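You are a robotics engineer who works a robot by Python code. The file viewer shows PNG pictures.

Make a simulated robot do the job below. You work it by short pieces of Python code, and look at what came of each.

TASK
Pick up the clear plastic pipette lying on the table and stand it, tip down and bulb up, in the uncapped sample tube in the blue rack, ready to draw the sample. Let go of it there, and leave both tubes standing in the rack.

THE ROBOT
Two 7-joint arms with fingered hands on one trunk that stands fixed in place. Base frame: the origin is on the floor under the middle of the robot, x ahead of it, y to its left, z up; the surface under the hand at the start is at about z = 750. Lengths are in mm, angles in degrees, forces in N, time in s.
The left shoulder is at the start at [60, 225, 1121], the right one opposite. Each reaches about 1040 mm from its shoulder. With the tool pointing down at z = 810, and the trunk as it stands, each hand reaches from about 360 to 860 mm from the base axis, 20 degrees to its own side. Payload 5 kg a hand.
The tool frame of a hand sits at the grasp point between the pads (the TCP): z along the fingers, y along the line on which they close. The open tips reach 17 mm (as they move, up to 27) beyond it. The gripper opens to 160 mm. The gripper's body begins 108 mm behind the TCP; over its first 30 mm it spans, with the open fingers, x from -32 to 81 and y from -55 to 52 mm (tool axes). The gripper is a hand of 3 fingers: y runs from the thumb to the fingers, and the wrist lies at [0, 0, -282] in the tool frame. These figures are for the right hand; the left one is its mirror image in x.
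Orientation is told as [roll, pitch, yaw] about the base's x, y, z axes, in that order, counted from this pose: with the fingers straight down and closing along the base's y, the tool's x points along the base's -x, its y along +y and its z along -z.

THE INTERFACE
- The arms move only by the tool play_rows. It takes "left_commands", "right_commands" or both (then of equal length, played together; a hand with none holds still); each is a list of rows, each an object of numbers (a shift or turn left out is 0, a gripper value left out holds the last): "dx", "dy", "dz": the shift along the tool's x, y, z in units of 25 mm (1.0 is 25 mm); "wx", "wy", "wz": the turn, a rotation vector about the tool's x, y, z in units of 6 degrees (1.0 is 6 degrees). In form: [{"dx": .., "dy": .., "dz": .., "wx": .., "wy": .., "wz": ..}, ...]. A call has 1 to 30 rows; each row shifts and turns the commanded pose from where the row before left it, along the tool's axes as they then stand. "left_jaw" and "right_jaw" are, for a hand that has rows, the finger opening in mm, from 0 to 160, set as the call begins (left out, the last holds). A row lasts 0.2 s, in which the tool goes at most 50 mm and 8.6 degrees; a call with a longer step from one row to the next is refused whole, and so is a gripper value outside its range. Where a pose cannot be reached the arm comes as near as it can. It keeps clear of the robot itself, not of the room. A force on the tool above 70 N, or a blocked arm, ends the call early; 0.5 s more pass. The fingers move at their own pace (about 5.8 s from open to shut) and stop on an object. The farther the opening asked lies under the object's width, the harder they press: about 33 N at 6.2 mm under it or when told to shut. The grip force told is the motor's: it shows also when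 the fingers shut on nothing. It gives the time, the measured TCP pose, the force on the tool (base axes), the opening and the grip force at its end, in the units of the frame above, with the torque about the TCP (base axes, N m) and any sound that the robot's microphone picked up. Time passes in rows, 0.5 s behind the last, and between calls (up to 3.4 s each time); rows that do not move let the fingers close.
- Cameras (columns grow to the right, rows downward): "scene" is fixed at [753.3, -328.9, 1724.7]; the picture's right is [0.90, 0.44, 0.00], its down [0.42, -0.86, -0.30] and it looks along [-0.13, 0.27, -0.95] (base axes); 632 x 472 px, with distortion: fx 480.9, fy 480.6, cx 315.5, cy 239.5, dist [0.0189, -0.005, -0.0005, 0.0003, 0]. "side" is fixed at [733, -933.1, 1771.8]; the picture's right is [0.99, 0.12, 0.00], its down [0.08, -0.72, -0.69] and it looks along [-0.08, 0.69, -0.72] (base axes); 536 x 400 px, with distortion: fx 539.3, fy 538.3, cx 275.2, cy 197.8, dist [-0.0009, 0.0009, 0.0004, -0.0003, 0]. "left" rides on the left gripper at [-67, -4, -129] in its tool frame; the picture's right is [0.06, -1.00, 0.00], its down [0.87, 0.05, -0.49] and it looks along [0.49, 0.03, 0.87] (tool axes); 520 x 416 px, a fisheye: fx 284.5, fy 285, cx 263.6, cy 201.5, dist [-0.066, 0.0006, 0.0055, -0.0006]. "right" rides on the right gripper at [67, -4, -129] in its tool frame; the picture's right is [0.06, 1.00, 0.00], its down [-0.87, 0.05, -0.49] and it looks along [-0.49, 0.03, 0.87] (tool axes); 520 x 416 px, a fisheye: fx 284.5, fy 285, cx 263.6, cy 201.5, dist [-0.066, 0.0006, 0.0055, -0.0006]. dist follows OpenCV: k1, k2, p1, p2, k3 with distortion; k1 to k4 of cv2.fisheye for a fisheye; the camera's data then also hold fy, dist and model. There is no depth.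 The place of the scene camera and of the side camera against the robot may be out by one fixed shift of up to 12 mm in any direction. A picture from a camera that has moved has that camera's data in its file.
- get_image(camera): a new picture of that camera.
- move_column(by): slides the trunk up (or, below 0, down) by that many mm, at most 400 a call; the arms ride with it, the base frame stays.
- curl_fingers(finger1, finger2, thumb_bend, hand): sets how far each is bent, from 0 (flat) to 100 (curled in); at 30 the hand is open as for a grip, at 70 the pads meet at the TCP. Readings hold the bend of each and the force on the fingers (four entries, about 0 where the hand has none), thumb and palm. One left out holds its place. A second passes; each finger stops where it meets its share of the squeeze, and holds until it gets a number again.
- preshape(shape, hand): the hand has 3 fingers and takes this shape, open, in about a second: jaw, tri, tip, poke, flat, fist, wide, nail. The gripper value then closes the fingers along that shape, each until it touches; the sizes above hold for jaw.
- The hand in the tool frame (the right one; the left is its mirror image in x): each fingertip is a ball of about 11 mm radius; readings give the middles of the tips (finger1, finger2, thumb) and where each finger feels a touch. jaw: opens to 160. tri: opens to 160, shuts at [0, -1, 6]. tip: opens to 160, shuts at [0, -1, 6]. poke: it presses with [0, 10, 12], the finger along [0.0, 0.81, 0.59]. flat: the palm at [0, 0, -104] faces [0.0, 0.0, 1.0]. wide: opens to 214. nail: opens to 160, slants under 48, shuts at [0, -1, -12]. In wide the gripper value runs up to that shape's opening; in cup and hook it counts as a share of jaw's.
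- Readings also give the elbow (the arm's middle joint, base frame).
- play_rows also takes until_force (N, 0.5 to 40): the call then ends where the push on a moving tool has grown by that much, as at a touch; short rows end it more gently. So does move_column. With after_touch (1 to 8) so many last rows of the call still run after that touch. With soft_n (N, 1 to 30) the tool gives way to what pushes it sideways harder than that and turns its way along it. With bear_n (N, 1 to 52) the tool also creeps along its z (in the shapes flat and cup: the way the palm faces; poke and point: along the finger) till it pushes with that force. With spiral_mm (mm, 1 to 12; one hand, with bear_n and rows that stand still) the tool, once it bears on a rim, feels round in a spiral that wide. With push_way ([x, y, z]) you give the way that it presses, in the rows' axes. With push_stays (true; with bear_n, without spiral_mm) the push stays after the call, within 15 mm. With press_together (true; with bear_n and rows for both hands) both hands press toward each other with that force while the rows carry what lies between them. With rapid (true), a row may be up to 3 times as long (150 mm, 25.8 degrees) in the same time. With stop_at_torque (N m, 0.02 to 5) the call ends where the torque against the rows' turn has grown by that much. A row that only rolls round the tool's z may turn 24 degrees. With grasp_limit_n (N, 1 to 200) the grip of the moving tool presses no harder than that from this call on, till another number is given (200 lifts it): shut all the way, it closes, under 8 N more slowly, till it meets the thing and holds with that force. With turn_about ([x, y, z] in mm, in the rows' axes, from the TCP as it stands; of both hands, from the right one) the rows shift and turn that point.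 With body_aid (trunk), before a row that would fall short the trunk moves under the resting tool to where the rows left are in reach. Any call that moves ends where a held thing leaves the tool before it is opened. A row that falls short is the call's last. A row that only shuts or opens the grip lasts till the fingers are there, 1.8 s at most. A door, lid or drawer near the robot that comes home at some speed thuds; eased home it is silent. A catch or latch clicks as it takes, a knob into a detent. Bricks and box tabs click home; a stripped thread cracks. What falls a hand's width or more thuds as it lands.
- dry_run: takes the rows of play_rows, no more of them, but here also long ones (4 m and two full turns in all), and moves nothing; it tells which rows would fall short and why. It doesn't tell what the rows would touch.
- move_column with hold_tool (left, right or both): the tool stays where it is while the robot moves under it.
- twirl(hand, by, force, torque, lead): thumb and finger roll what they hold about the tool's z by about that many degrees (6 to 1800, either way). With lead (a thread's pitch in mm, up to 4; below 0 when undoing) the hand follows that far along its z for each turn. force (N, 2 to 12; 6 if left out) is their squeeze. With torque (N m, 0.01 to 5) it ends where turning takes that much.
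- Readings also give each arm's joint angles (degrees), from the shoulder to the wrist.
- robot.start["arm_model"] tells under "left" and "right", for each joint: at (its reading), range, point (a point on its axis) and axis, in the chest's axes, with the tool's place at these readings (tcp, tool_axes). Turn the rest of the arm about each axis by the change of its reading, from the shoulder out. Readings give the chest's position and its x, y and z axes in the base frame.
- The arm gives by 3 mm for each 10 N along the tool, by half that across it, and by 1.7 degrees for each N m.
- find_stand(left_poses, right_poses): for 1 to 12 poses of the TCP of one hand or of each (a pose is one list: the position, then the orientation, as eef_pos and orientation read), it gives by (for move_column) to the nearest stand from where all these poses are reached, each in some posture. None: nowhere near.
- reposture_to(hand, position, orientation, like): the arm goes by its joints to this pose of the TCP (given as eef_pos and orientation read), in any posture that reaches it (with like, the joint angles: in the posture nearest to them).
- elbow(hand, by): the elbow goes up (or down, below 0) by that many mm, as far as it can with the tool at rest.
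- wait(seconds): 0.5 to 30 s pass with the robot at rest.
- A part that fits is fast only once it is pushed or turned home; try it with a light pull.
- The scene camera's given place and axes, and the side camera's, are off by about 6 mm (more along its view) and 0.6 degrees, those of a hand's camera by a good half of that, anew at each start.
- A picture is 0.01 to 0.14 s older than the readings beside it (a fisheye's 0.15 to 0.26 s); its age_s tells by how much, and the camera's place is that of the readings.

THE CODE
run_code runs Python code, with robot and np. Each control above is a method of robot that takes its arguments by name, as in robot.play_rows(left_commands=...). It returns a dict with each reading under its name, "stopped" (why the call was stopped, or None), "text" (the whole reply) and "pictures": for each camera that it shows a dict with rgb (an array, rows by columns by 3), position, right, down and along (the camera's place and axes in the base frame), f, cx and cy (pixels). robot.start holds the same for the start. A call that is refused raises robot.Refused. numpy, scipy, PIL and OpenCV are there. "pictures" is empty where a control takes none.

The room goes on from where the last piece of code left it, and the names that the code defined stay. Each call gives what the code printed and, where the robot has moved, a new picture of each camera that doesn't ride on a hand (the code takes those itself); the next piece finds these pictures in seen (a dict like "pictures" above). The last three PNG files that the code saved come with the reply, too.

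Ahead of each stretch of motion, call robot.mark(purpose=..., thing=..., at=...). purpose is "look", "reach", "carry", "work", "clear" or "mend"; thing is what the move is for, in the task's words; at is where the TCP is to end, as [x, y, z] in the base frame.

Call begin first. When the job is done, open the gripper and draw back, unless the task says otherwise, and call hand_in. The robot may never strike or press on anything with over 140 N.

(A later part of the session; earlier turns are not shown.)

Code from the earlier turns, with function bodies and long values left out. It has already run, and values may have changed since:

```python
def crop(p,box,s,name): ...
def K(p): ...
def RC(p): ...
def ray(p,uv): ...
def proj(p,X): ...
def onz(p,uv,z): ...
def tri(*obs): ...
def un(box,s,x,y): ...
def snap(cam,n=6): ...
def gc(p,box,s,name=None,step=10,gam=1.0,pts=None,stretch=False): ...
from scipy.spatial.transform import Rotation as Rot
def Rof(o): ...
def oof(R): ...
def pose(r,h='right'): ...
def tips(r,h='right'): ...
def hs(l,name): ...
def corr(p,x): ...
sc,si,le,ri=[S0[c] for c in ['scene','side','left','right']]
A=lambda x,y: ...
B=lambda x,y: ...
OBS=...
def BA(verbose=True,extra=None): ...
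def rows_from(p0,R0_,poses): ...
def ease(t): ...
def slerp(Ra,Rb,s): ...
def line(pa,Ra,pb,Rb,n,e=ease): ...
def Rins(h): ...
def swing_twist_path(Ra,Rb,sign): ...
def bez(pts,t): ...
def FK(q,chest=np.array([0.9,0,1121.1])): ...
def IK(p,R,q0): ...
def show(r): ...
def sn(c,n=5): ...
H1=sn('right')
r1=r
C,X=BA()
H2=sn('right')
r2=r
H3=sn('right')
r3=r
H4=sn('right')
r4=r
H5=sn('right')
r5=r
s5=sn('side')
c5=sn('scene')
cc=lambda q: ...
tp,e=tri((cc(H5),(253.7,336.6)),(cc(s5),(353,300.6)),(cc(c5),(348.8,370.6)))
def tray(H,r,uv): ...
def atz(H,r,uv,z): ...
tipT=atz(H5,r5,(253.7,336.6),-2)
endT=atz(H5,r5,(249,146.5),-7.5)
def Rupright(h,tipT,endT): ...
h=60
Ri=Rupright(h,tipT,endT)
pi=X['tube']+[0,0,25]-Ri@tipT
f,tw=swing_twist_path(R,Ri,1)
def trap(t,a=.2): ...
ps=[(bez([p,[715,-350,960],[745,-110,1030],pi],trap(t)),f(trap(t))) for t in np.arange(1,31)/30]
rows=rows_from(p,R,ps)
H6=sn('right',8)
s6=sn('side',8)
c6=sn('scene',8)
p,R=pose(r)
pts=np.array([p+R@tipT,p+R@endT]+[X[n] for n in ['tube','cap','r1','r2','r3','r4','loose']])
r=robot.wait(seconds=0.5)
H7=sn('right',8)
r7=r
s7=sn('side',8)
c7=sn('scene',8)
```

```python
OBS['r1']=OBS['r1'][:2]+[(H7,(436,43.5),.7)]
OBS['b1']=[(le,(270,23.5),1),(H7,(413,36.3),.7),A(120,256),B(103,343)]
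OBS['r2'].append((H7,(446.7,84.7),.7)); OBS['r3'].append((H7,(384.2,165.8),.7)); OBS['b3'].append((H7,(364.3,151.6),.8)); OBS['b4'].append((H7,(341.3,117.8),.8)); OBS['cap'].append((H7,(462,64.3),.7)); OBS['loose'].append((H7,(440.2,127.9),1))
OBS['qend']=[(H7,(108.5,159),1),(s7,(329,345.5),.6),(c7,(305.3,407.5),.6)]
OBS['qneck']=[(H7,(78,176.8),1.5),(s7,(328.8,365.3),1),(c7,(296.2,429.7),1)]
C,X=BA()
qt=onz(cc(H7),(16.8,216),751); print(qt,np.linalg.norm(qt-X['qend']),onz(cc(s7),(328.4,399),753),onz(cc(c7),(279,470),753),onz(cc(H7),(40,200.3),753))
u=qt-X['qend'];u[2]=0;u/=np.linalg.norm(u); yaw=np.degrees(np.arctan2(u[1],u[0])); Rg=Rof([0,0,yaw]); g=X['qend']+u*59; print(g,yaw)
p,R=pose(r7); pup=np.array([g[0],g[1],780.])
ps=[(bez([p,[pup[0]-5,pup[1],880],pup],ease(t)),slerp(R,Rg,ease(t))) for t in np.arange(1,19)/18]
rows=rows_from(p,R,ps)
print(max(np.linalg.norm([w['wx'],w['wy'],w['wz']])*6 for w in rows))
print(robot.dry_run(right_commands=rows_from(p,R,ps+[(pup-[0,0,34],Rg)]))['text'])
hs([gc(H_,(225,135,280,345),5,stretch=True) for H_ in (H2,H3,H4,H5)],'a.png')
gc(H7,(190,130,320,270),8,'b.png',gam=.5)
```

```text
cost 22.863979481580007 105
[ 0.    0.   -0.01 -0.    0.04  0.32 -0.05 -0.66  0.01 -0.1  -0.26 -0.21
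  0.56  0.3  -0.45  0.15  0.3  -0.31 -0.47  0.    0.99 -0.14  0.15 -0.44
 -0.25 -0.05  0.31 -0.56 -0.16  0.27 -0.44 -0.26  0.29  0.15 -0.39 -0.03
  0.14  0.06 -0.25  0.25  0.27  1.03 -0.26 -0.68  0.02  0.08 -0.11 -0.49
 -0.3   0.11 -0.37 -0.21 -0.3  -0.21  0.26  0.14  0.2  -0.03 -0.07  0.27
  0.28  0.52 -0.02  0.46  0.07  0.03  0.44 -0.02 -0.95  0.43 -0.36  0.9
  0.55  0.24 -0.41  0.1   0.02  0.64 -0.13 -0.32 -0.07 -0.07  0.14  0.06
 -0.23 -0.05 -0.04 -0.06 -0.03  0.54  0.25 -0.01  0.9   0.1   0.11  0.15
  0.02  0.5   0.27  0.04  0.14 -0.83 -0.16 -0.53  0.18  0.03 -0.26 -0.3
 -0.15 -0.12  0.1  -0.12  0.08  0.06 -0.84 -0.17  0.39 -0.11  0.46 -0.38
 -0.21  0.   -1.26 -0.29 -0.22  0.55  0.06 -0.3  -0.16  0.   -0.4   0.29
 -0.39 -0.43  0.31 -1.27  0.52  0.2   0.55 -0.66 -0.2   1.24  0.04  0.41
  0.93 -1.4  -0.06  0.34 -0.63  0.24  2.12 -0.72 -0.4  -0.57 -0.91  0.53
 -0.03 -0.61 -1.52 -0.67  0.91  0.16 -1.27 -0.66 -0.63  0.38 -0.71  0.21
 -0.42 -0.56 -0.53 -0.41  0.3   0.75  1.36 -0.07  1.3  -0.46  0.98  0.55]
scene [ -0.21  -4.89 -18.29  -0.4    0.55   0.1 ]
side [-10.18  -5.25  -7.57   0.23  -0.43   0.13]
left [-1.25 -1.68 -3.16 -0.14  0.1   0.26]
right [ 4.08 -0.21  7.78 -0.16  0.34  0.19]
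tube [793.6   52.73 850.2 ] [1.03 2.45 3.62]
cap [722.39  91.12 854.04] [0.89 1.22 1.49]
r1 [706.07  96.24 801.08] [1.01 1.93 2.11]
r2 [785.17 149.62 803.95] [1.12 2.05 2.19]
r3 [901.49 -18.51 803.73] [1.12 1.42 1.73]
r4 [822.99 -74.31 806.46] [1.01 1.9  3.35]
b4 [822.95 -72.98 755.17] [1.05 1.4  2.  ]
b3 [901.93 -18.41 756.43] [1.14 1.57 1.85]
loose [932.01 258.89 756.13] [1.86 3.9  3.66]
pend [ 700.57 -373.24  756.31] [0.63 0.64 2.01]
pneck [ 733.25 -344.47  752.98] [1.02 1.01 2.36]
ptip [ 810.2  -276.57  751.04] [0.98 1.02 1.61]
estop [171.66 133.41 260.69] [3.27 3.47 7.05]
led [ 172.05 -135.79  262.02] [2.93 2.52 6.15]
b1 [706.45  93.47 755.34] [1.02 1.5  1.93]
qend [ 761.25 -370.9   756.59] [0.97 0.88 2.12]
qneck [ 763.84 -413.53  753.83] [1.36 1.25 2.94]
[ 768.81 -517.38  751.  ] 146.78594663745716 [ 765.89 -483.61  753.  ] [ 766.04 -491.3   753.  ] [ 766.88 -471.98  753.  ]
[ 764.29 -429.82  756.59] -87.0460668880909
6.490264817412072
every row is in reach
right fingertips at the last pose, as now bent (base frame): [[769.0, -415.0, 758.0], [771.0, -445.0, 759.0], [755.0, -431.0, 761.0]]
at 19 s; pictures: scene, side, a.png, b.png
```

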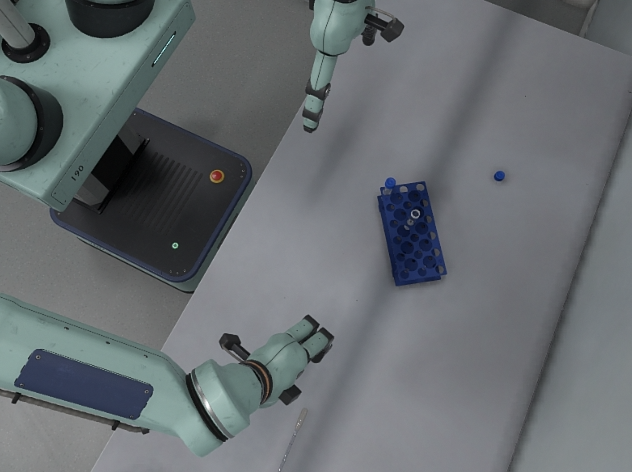

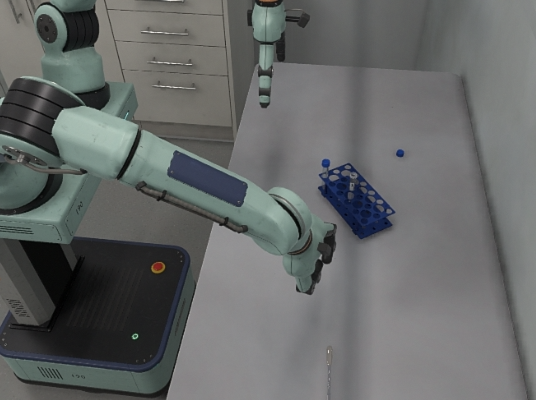

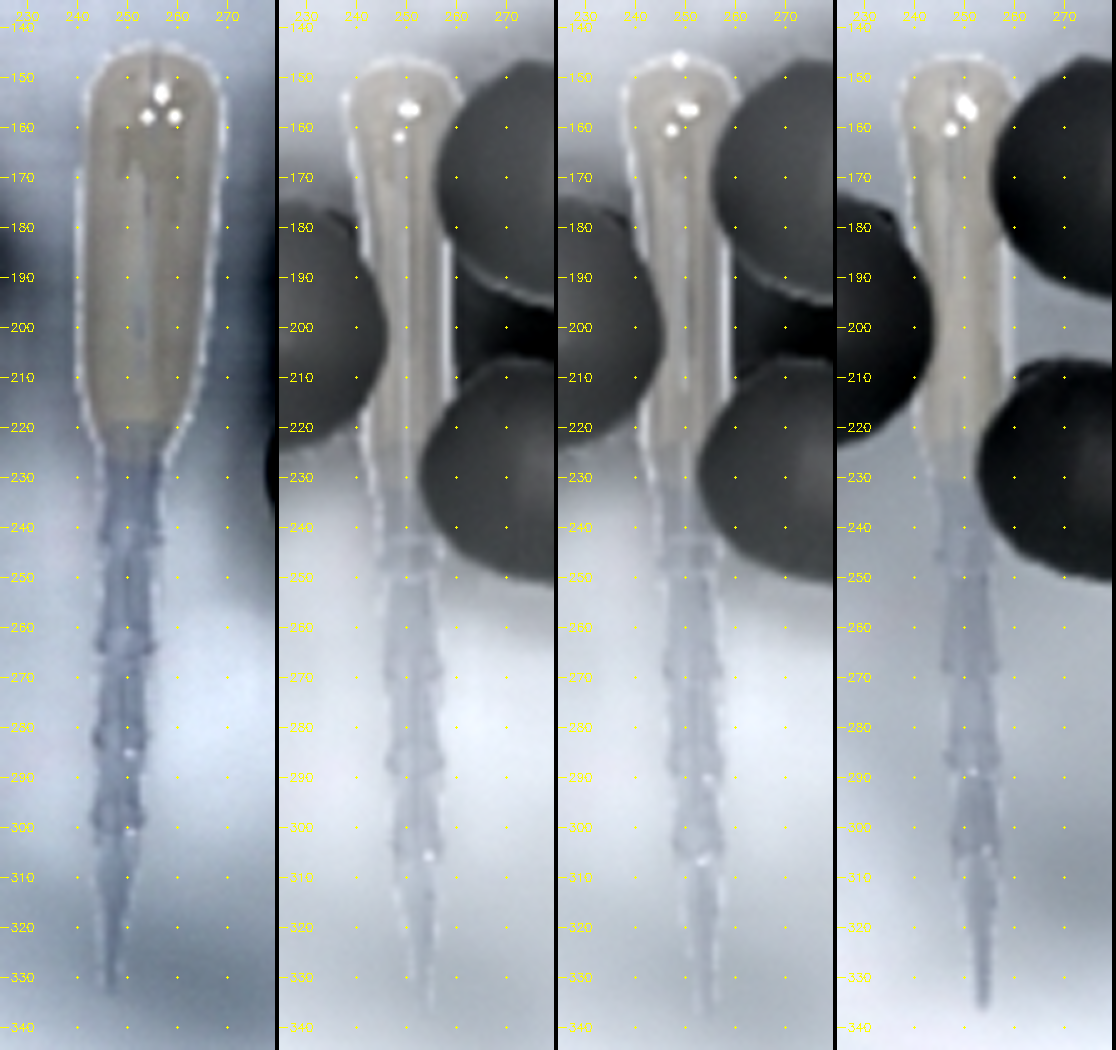

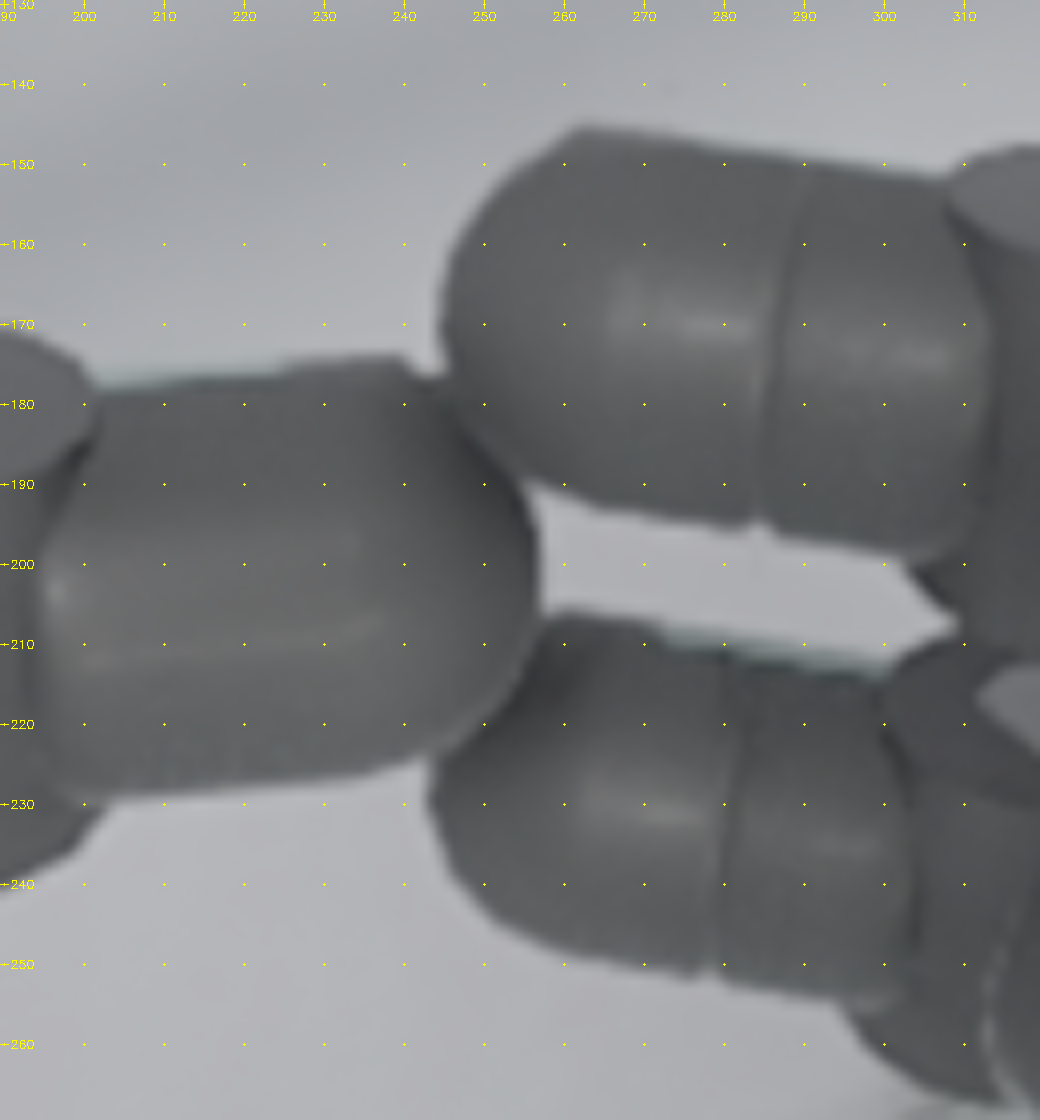

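```python
p,R=pose(r7); g=X['qend']+u*60+Rg[:,1]*0.6; pg=np.array([g[0],g[1],755.])
ps=[(bez([p,[pg[0]-10,pg[1]+20,900],[pg[0],pg[1],840],pg],ease(t)),slerp(R,Rg,ease(min(1,t/.85)))) for t in np.arange(1,23)/22]
rows=rows_from(p,R,ps); d=robot.dry_run(right_commands=rows)['text']; print(d)
assert d.startswith('every')
robot.mark(purpose='mend',thing='clear plastic pipette',at=pg.tolist())
r=robot.play_rows(right_commands=rows,right_jaw=20,grasp_limit_n=5); show(r)
robot.get_image(camera='right')
H8=sn('right'); r8=r
gc(H8,(150,60,360,320),4,'a.png',gam=.7,pts=proj(cc(H8),np.r_[tips(r),[X['qend'],X['qneck'],qt]]))
```

```text
every row is in reach
right fingertips at the last pose, as now bent (base frame): [[770.0, -416.0, 767.0], [771.0, -446.0, 767.0], [756.0, -432.0, 769.0]]
stopped None
  time_s 23.9
  right_eef_pos [765.3, -432.0, 754.5]
  right_orientation [0.1, -0.1, -86.9]
  right_force [-0.5, -0.1, 0.7]
  right_torque [0.0, 0.04, 0.0]
  right_width 19.5
  right_gripper_force 0.0
  right_shape nail
  right_bend [70.0, 71.0, 56.0]
  right_finger forces [0.1, 0.1, 0.0, 0.1, 0.0, 0.0]
  right_fingertips [[15.4, 21.3, -11.9], [-14.6, 20.4, -12.5], [-0.5, -21.9, -13.3]]
  right_joint angles [10.5, 73.8, -22.9, 39.0, -17.7, 73.6, -40.8]
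  right_elbow [446.8, -333.9, 1164.7]
  right joints allow a turn about the tool's z of [230.0, -140.0]
  trunk travel left (down, up) [-509.0, 81.0]
  chest position [1.0, 0.0, 1121.1]
at 24 s; pictures: scene, side, a.png
```

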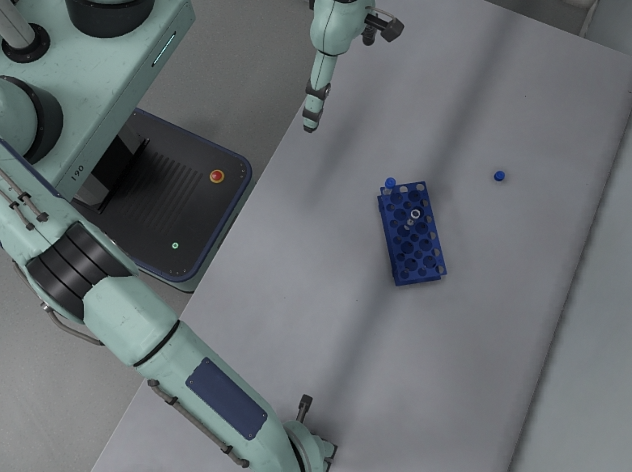

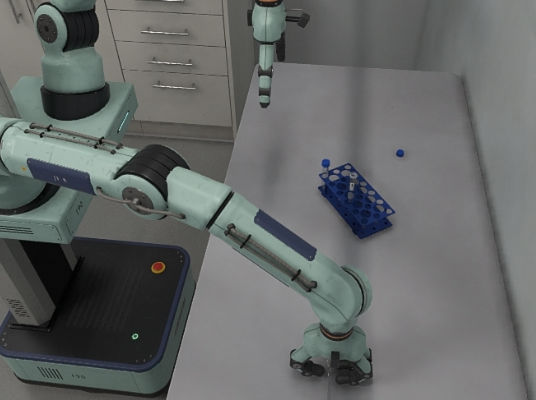

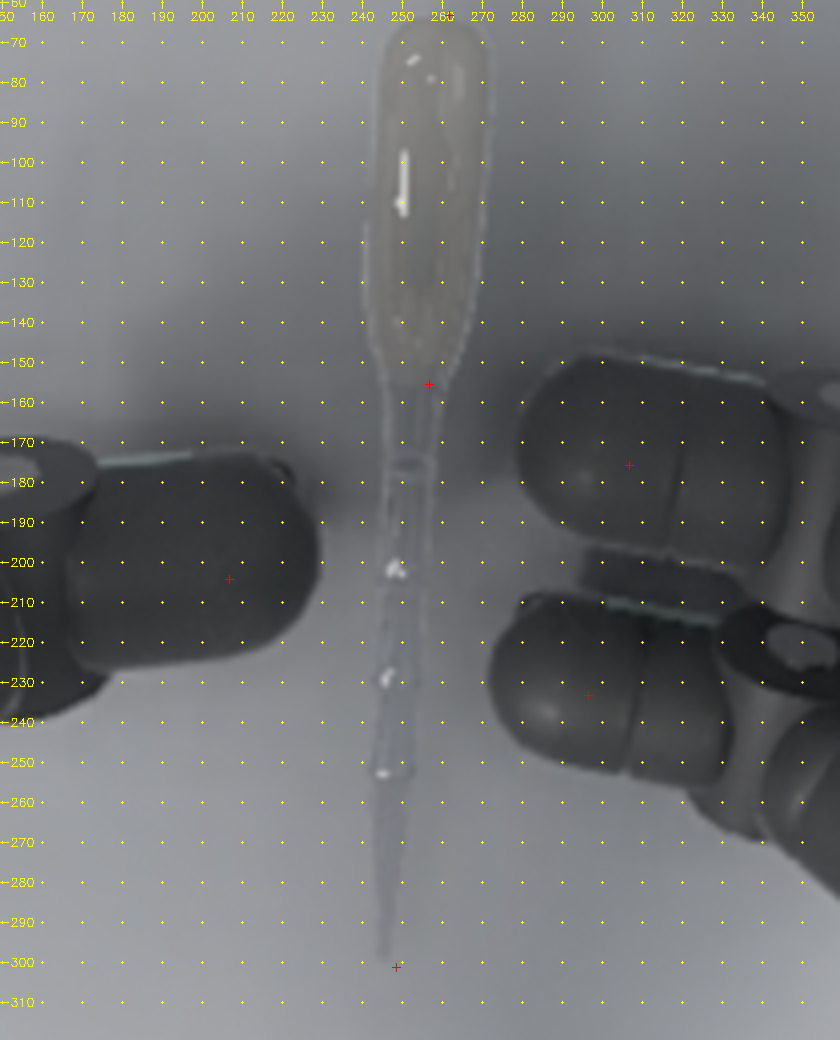

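```python
r=robot.play_rows(right_commands=[{'dx':0.5/25,'dz':1.2/25}]*2+[{}]*5,bear_n=3); show(r)
assert r['right_force'][2]>1.5
r=robot.play_rows(right_commands=[{}]*8,bear_n=3,right_jaw=0,grasp_limit_n=5); show(r)
H9=sn('right'); r9=r
p,R=pose(r)
robot.mark(purpose='mend',thing='clear plastic pipette',at=[p[0],p[1],p[2]+20])
r=robot.play_rows(right_commands=[{'dz':-4/25}]+[{'dz':-8/25}]*2); show(r)
H10=sn('right'); r10=r
hs([gc(H_,(200,55,310,320),4,gam=.8,stretch=True) for H_ in (H9,H10)],'a.png')
```

```text
stopped None
  time_s 25.5
  right_eef_pos [765.3, -429.5, 749.5]
  right_orientation [0.1, -0.1, -87.0]
  right_force [-1.1, 0.1, 2.0]
  right_mean force [-0.59, 0.02, 1.81]
  right_torque [-0.03, 0.06, -0.04]
  right_width 20.0
  right_gripper_force 0.0
  right_shape nail
  right_bend [71.0, 71.0, 56.0]
  right_finger forces [0.3, 0.0, 0.1, 0.0, 2.0, 0.1]
  right_fingertips [[15.3, 20.3, -11.6], [-14.6, 20.4, -12.5], [-0.5, -21.9, -13.3]]
  right_touch [None, None, [0.8, -22.5, -0.8]]
  right_joint angles [10.7, 74.4, -22.8, 38.7, -17.6, 73.2, -40.6]
  right_elbow [445.9, -333.1, 1162.3]
  right joints allow a turn about the tool's z of [230.0, -140.0]
  trunk travel left (down, up) [-509.0, 81.0]
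  chest position [0.8, 0.1, 1121.1]
stopped None
  time_s 28.3
  right_eef_pos [765.5, -429.4, 747.5]
  right_orientation [0.2, -0.1, -87.0]
  right_force [-0.1, -0.4, 3.2]
  right_mean force [0.28, -0.05, 2.65]
  right_torque [0.03, -0.05, 0.02]
  right_width 2.0
  right_gripper_force 4.9
  right_shape nail
  right_bend [75.0, 75.0, 86.0]
  right_finger forces [3.2, 1.5, 0.0, 0.1, 3.5, 0.1]
  right_fingertips [[15.2, 9.7, -11.1], [-15.1, 9.5, -11.9], [0.0, -13.3, -13.6]]
  right_touch [[14.8, 6.0, -5.2], [-14.9, 1.5, -7.8], [-0.3, -5.8, -7.3]]
  right_joint angles [10.7, 74.5, -22.7, 38.6, -17.5, 73.1, -40.6]
  right_elbow [445.5, -333.3, 1157.6]
  right joints allow a turn about the tool's z of [230.0, -140.0]
  trunk travel left (down, up) [-509.0, 81.0]
  chest position [0.8, 0.1, 1121.1]
stopped None
  time_s 29.4
  right_eef_pos [764.1, -431.3, 766.8]
  right_orientation [0.2, -0.1, -86.9]
  right_force [0.3, 0.7, -0.6]
  right_torque [0.0, -0.01, 0.03]
  right_width 0.8
  right_gripper_force 5.3
  right_shape nail
  right_bend [75.0, 75.0, 86.0]
  right_finger forces [1.1, 1.0, 0.0, 0.1, 2.1, 0.1]
  right_fingertips [[15.2, 8.4, -12.2], [-15.4, 8.3, -13.2], [0.0, -13.3, -13.6]]
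  right_touch [[17.6, 0.8, -4.7], [-18.3, 1.2, -4.1], [-2.9, -4.0, -5.9]]
  right_joint angles [9.9, 72.4, -22.9, 40.2, -17.9, 73.8, -40.8]
  right_elbow [445.7, -333.0, 1176.4]
  right joints allow a turn about the tool's z of [230.0, -140.0]
  trunk travel left (down, up) [-509.0, 81.0]
  chest position [0.9, 0.0, 1121.1]
at 29 s; pictures: scene, side, a.png
```

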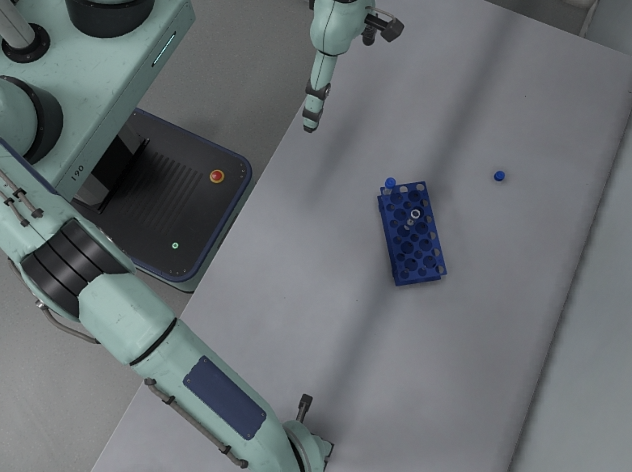

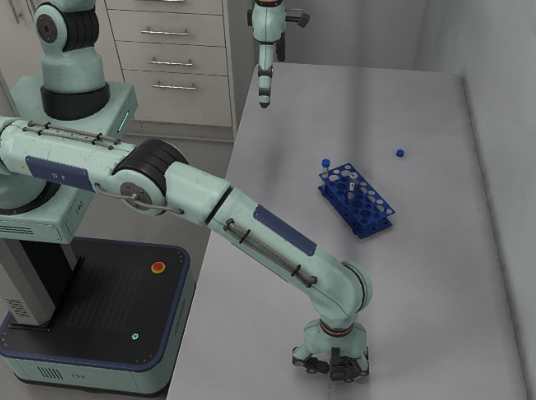

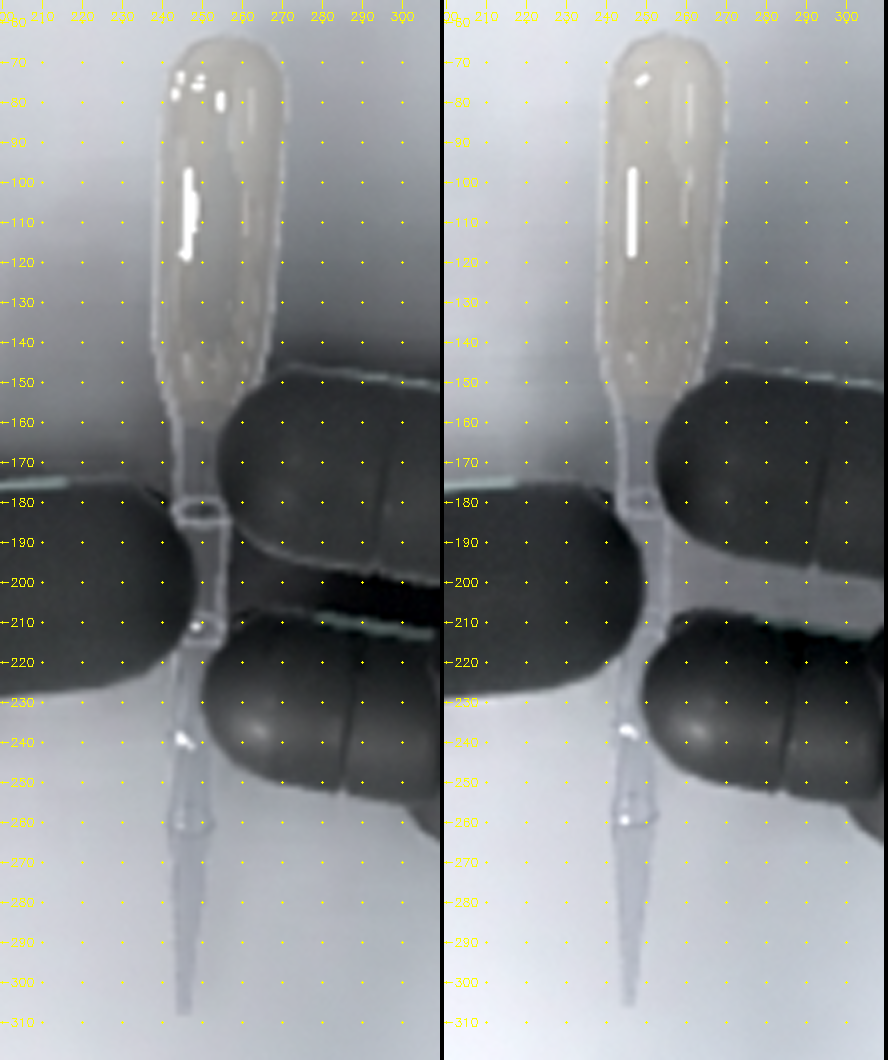

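```python
Hs=[H10]
for i in range(2):
    r=robot.wait(seconds=3); show(r); Hs.append(sn('right'))
r11=r; H11=Hs[-1]
hs([gc(H_,(210,55,290,320),4,gam=.8,stretch=True) for H_ in Hs],'a.png')
hs([gc(H_,(232,245,262,315),12,step=5,stretch=True) for H_ in Hs],'b.png')
```

```text
stopped None
  time_s 32.4
  right_eef_pos [764.5, -431.2, 766.7]
  right_orientation [0.2, -0.1, -86.9]
  right_force [-0.9, -0.2, -0.6]
  right_mean force [0.02, 0.06, -0.01]
  right_torque [0.03, 0.03, 0.01]
  right_width 0.1
  right_gripper_force 5.4
  right_shape nail
  right_bend [75.0, 75.0, 85.0]
  right_finger forces [2.3, 2.5, 0.0, 0.1, 4.7, 0.1]
  right_fingertips [[15.2, 8.4, -12.2], [-15.1, 9.0, -10.9], [-0.8, -12.6, -13.4]]
  right_touch [[19.9, 0.9, -3.1], [-20.3, 2.1, -2.5], [-2.4, -4.2, -4.2]]
  right_joint angles [10.0, 72.6, -22.9, 39.9, -18.0, 74.0, -40.9]
  right_elbow [444.5, -331.8, 1175.7]
  trunk travel left (down, up) [-509.0, 81.0]
  chest position [1.0, 0.0, 1121.1]
stopped None
  time_s 35.4
  right_eef_pos [764.5, -431.2, 766.7]
  right_orientation [0.2, -0.1, -86.9]
  right_force [0.1, -0.9, 0.5]
  right_mean force [0.12, -0.1, -0.06]
  right_torque [0.01, 0.0, -0.03]
  right_width 0.1
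  right_gripper_force 4.6
  right_shape nail
  right_bend [75.0, 75.0, 85.0]
  right_finger forces [2.1, 2.5, 0.0, 0.0, 4.5, 0.1]
  right_fingertips [[15.2, 8.4, -12.2], [-15.1, 9.0, -10.9], [-0.8, -12.6, -13.4]]
  right_touch [[19.4, 1.9, -4.3], [-20.3, 1.9, -1.6], [-2.3, -4.0, -4.3]]
  right_joint angles [10.0, 72.6, -22.9, 39.9, -18.0, 74.0, -40.9]
  right_elbow [444.5, -331.8, 1175.7]
  trunk travel left (down, up) [-509.0, 81.0]
  chest position [1.0, 0.0, 1121.1]
at 35 s; pictures: scene, side, a.png, b.png
```

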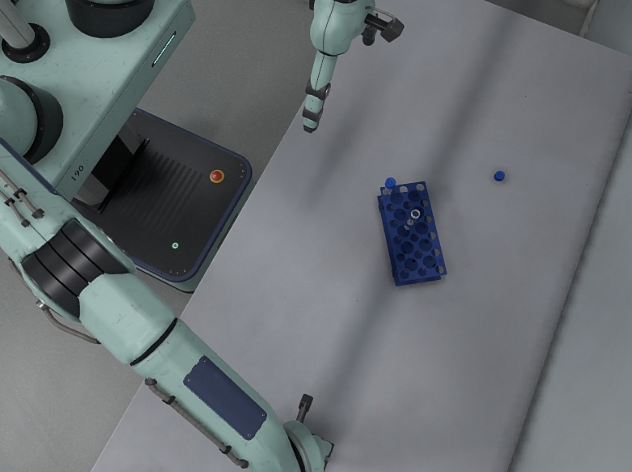

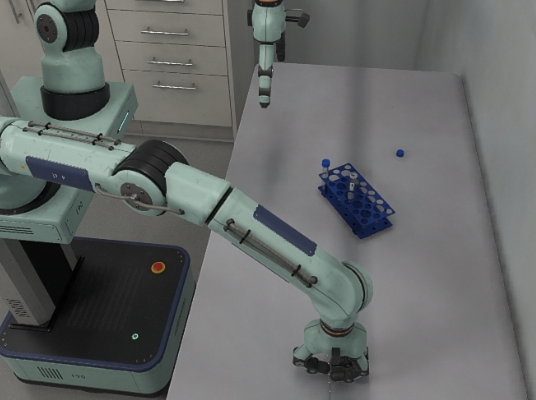

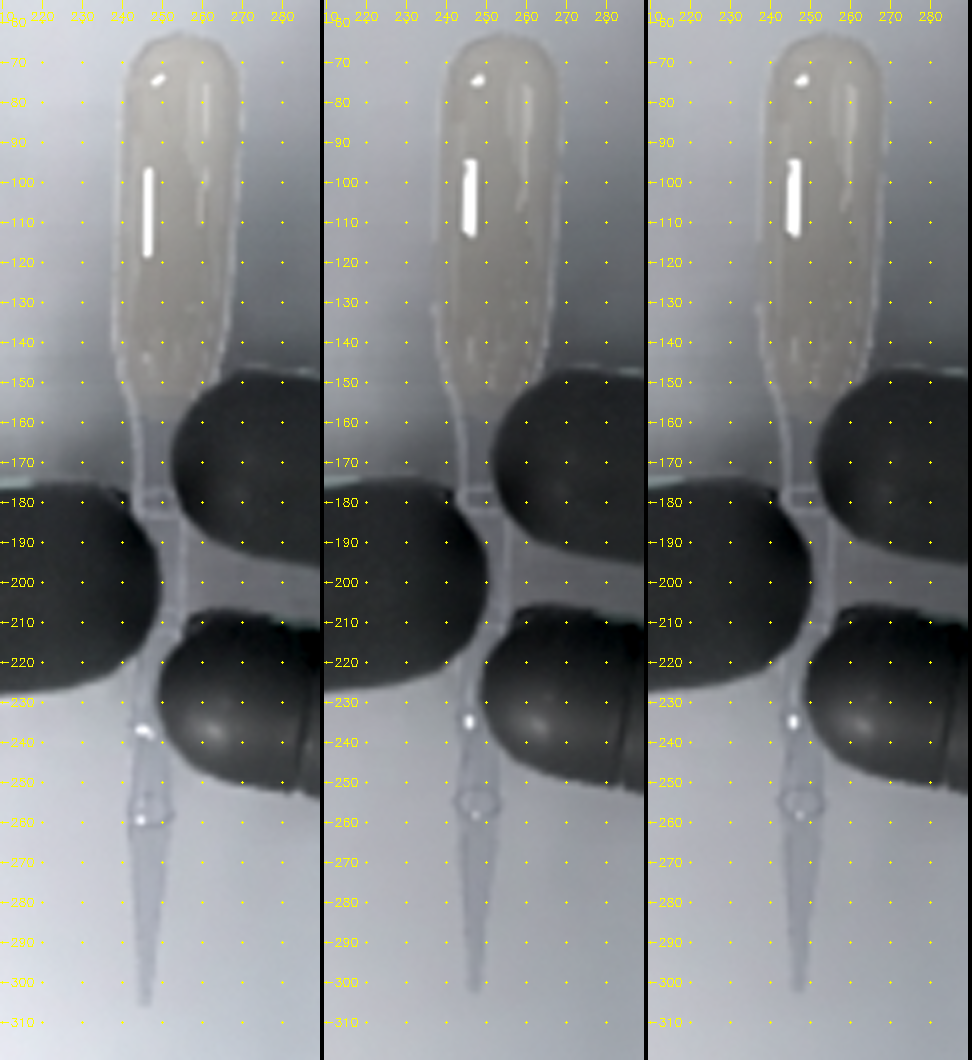

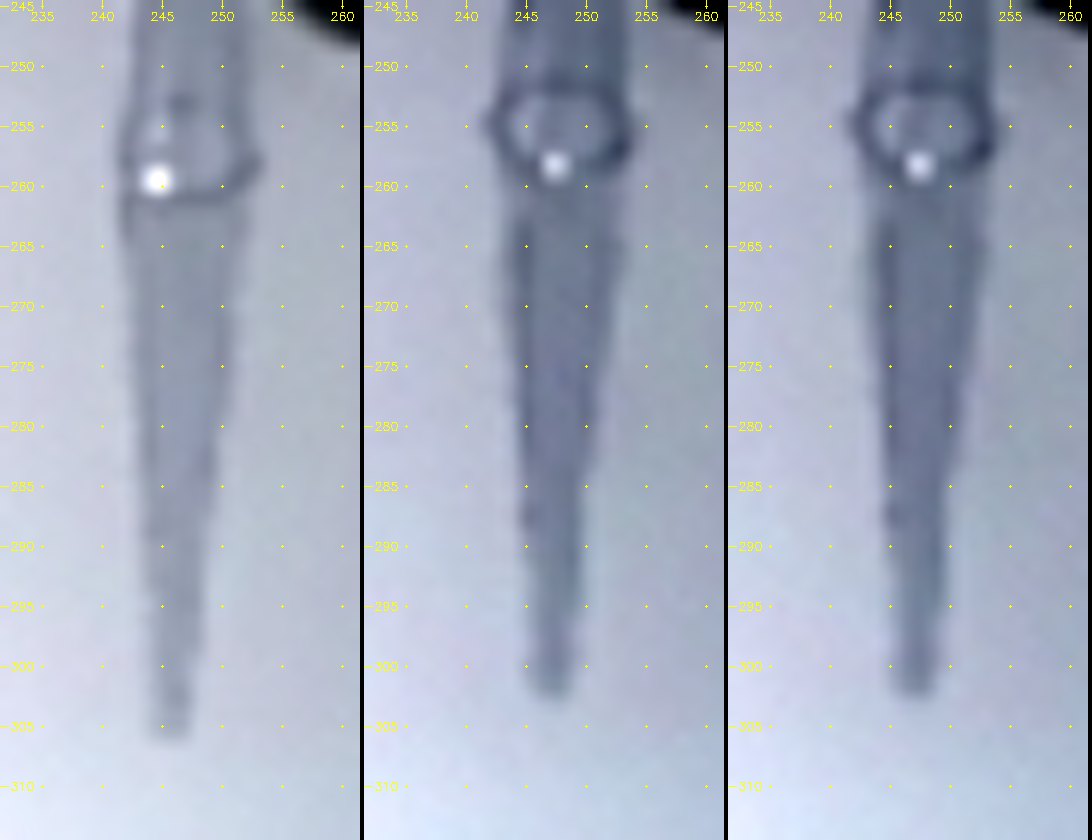

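```python
for z in [-9,-7,-5,-3]: print('end',atz(H11,r11,(254.7,63),z))
for z in [-4,-2,0,2,4]: print('tip',atz(H11,r11,(247,302.8),z),atz(H9,r9,(245.3,308.5),z))
p,R=pose(r9); print(R.T@(X['qend']-p),R.T@(qt-p))
s11=sn('side'); c11=sn('scene')
tipT=atz(H11,r11,(247,302.8),1); endT=atz(H11,r11,(254.7,63),-6.5); print(np.linalg.norm(tipT-endT))
p,R=pose(r11)
h=60; Ri=Rupright(h,tipT,endT); print(Ri)
pi=X['tube']+[0,0,22]-Ri@tipT
f,tw=swing_twist_path(R,Ri,1); print(tw)
ps=[(bez([p,[750,-415,900],[765,-130,990],pi],trap(t)),f(trap(t))) for t in np.arange(1,31)/30]
rows=rows_from(p,R,ps)
print(max(np.linalg.norm([w['wx'],w['wy'],w['wz']])*6 for w in rows),max(np.linalg.norm([w['dx'],w['dy'],w['dz']])*25 for w in rows))
print(np.array([np.r_[a,a+b@tipT,a+b@[-35,80,-40]] for a,b in ps]).round())
print(robot.dry_run(right_commands=rows)['text'])
print(robot.dry_run(right_commands=rows_from(p,R,ps[1::2]+line(pi,Ri,pi-[0,0,85],Ri,6)))['text'])
```

```text
end [61.6  -1.51 -9.  ]
end [61.55 -1.56 -7.  ]
end [61.49 -1.6  -5.  ]
end [61.44 -1.65 -3.  ]
tip [-77.55   0.04  -4.  ] [-87.19  -2.58  -4.  ]
tip [-79.96   0.03  -2.  ] [-89.7   -2.61  -2.  ]
tip [-82.37   0.01   0.  ] [-92.21  -2.64   0.  ]
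tip [-84.79  -0.01   2.  ] [-94.72  -2.67   2.  ]
tip [-87.2   -0.02   4.  ] [-97.24  -2.7    4.  ]
[58.63 -1.15 -9.19] [-88.04  -1.29  -3.35]
145.31690492665646
[[ 0.04  0.87  0.5 ]
 [ 0.04 -0.5   0.87]
 [ 1.   -0.01 -0.05]]
33.91493332997575
3.8912427296553305 26.919704376648053
[[ 764. -431.  768.  769. -514.  767.  846. -462.  809.]
 [ 764. -430.  772.  768. -514.  770.  845. -462.  813.]
 [ 763. -429.  779.  766. -512.  775.  843. -463.  820.]
 [ 762. -426.  789.  764. -509.  782.  841. -462.  830.]
 [ 761. -421.  800.  762. -504.  790.  839. -460.  842.]
 [ 760. -413.  814.  760. -496.  800.  836. -456.  856.]
 [ 760. -402.  829.  757. -484.  810.  833. -450.  870.]
 [ 759. -389.  844.  755. -469.  819.  830. -441.  883.]
 [ 759. -374.  857.  754. -453.  828.  828. -430.  895.]
 [ 759. -358.  870.  753. -434.  837.  826. -417.  906.]
 [ 759. -339.  883.  753. -413.  844.  824. -402.  917.]
 [ 760. -319.  894.  753. -390.  851.  822. -385.  925.]
 [ 761. -298.  905.  753. -366.  857.  821. -367.  933.]
 [ 762. -275.  915.  754. -340.  863.  821. -347.  940.]
 [ 763. -251.  924.  755. -313.  868.  820. -326.  946.]
 [ 765. -227.  932.  756. -285.  872.  820. -303.  950.]
 [ 767. -202.  940.  758. -255.  876.  821. -280.  953.]
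 [ 769. -176.  946.  760. -225.  879.  821. -256.  955.]
 [ 771. -150.  952.  763. -194.  881.  822. -231.  956.]
 [ 773. -123.  956.  766. -163.  883.  824. -205.  956.]
 [ 776.  -97.  959.  769. -132.  884.  826. -179.  955.]
 [ 779.  -70.  962.  772. -100.  884.  828. -152.  952.]
 [ 782.  -44.  963.  776.  -69.  883.  830. -126.  948.]
 [ 785.  -18.  963.  780.  -37.  882.  833.  -99.  943.]
 [ 788.    5.  962.  784.   -9.  880.  836.  -75.  938.]
 [ 791.   23.  960.  787.   14.  877.  839.  -55.  933.]
 [ 793.   38.  959.  790.   31.  875.  841.  -40.  928.]
 [ 795.   47.  957.  792.   43.  874.  843.  -29.  925.]
 [ 796.   53.  956.  793.   50.  873.  844.  -23.  923.]
 [ 796.   55.  956.  794.   53.  872.  844.  -21.  922.]]
every row is in reach
right fingertips at the last pose, as now bent (base frame): [[800.0, 42.0, 971.0], [799.0, 42.0, 941.0], [781.0, 51.0, 956.0]]
every row is in reach
right fingertips at the last pose, as now bent (base frame): [[800.0, 42.0, 886.0], [799.0, 42.0, 856.0], [781.0, 51.0, 872.0]]
at 35 s; pictures: scene, side
```

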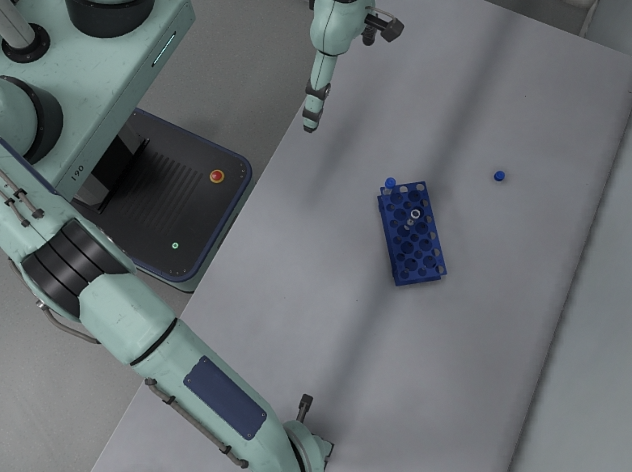

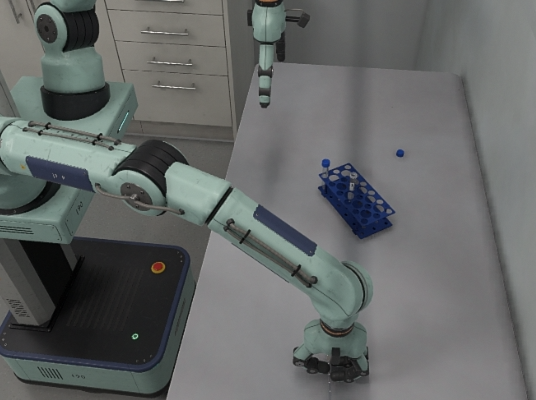

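```python
tipT=atz(H11,r11,(247,302.8),3); endT=np.array([60.5,-1.6,-8])
p,R=pose(r11); Ri=Rupright(h,tipT,endT); pi=X['tube']+[0,0,20]-Ri@tipT
f,tw=swing_twist_path(R,Ri,1)
ps=[(bez([p,[750,-415,900],[765,-130,990],pi],trap(t)),f(trap(t))) for t in np.arange(1,31)/30]
robot.mark(purpose='carry',thing='clear plastic pipette',at=pi.tolist())
r=robot.play_rows(right_commands=rows_from(p,R,ps)); show(r)
robot.get_image(camera='right');robot.get_image(camera='right')
H12=sn('right',8); r12=r; s12=sn('side',8); c12=sn('scene',8)
p,R=pose(r); print(p-pi,np.degrees(Rot.from_matrix(Ri.T@R).as_rotvec()))
pts=np.array([p+R@tipT,p+R@endT]+[X[n] for n in ['tube','cap','r1','r2','r3','r4','loose']])
gc(H12,(0,0,520,416),2,'a.png',gam=.7,step=50,pts=proj(cc(H12),pts))
gc(H12,(195,270,305,386),9,'b.png',gam=.7,pts=proj(cc(H12),pts))
hs([gc(s12,(315,115,395,215),8,gam=.7,pts=proj(cc(s12),pts)),gc(c12,(380,160,460,250),8,gam=.7,pts=proj(cc(c12),pts))],'c.png')
```

```text
stopped None
  time_s 41.6
  right_eef_pos [798.9, 55.4, 955.5]
  right_orientation [-11.9, 85.4, -132.0]
  right_force [0.7, 0.0, -0.7]
  right_torque [0.0, 0.0, -0.02]
  right_width 0.1
  right_gripper_force 5.4
  right_shape nail
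  right_bend [75.0, 75.0, 85.0]
  right_finger forces [2.4, 2.8, 0.0, 0.1, 5.1, 0.0]
  right_fingertips [[15.2, 8.4, -12.2], [-15.4, 9.6, -11.9], [0.3, -13.0, -12.0]]
  right_touch [[20.6, 0.7, -2.5], [-17.0, 0.8, -3.2], [-0.9, -4.3, -5.4]]
  right_joint angles [29.0, 76.4, 46.1, 83.5, 62.9, 27.3, -71.7]
  right_elbow [420.3, -404.4, 1130.1]
  right joints allow a turn about the tool's z of [250.0, -200.0]
  trunk travel left (down, up) [-509.0, 81.0]
  chest position [0.2, -0.0, 1120.0]
[ 2.76  0.16 -0.67] [-0.09 -0.21  0.34]
at 42 s; pictures: scene, side, a.png, b.png, c.png
```

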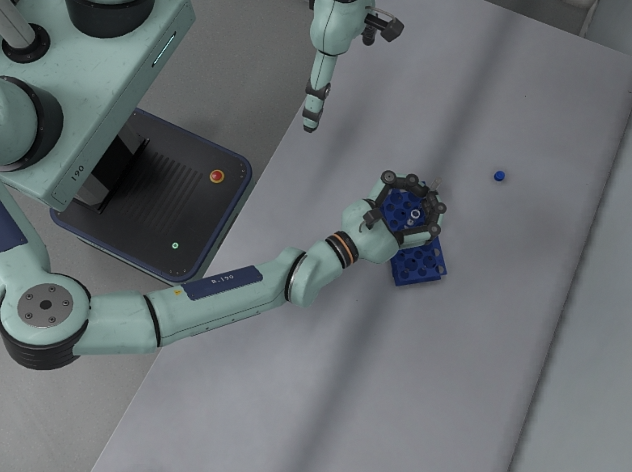

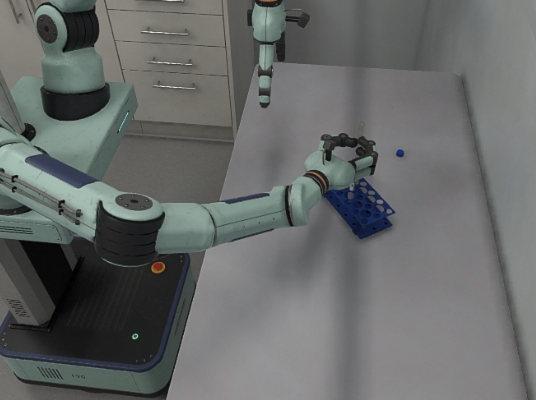

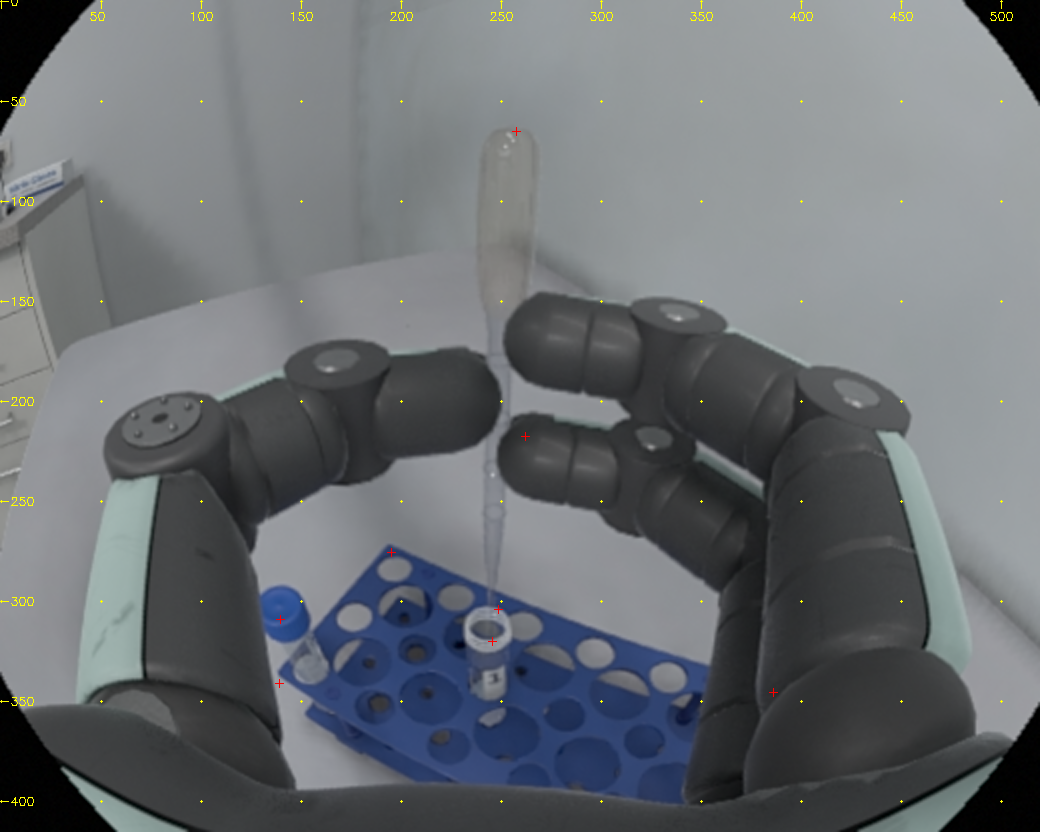

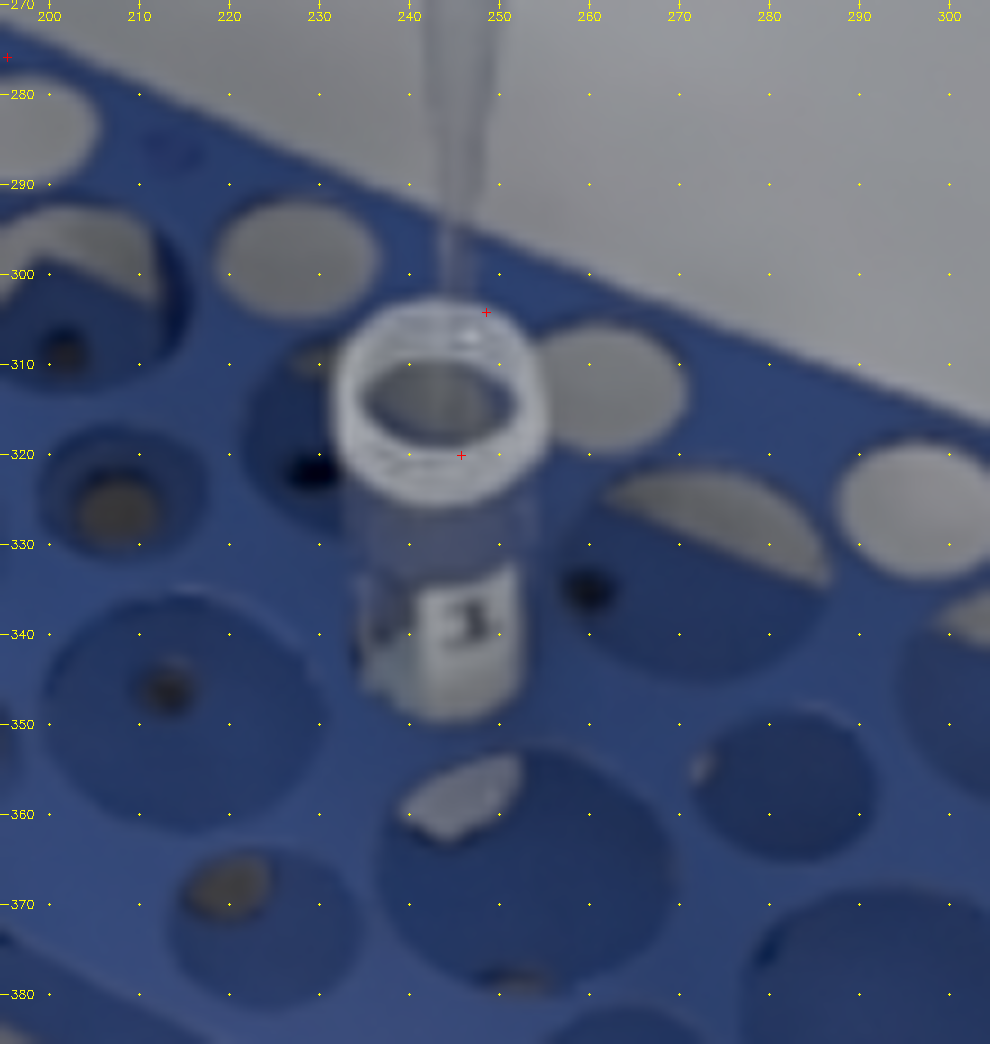

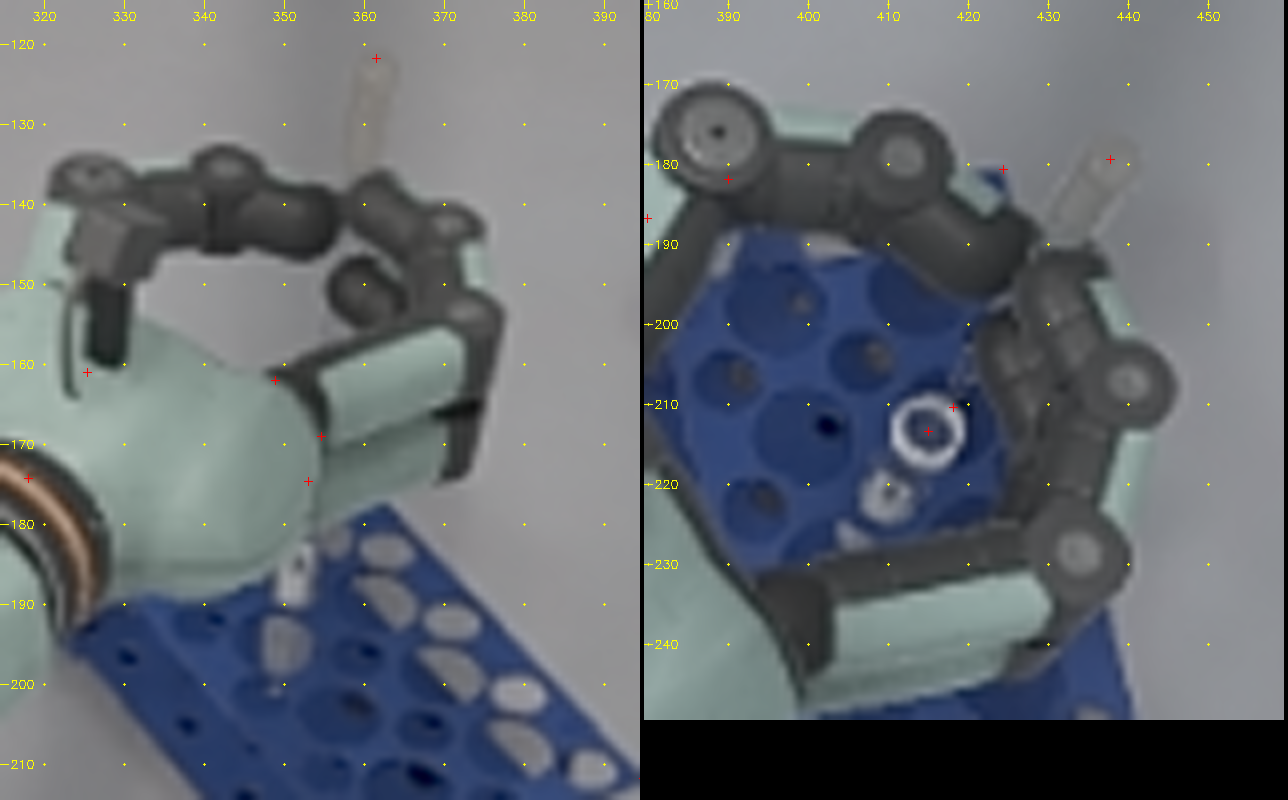

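```python
gc(H12,(125,262,360,395),6,'a.png',gam=.6)
gc(sc,(372,172,452,290),10,'b.png',gam=.6,step=5)
hs([gc(H12,(225,285,265,335),16,step=5,gam=.7),gc(c12,(405,195,430,225),24,step=5,gam=.6)],'c.png')
```

```text
at 42 s; pictures: a.png, b.png, c.png
```

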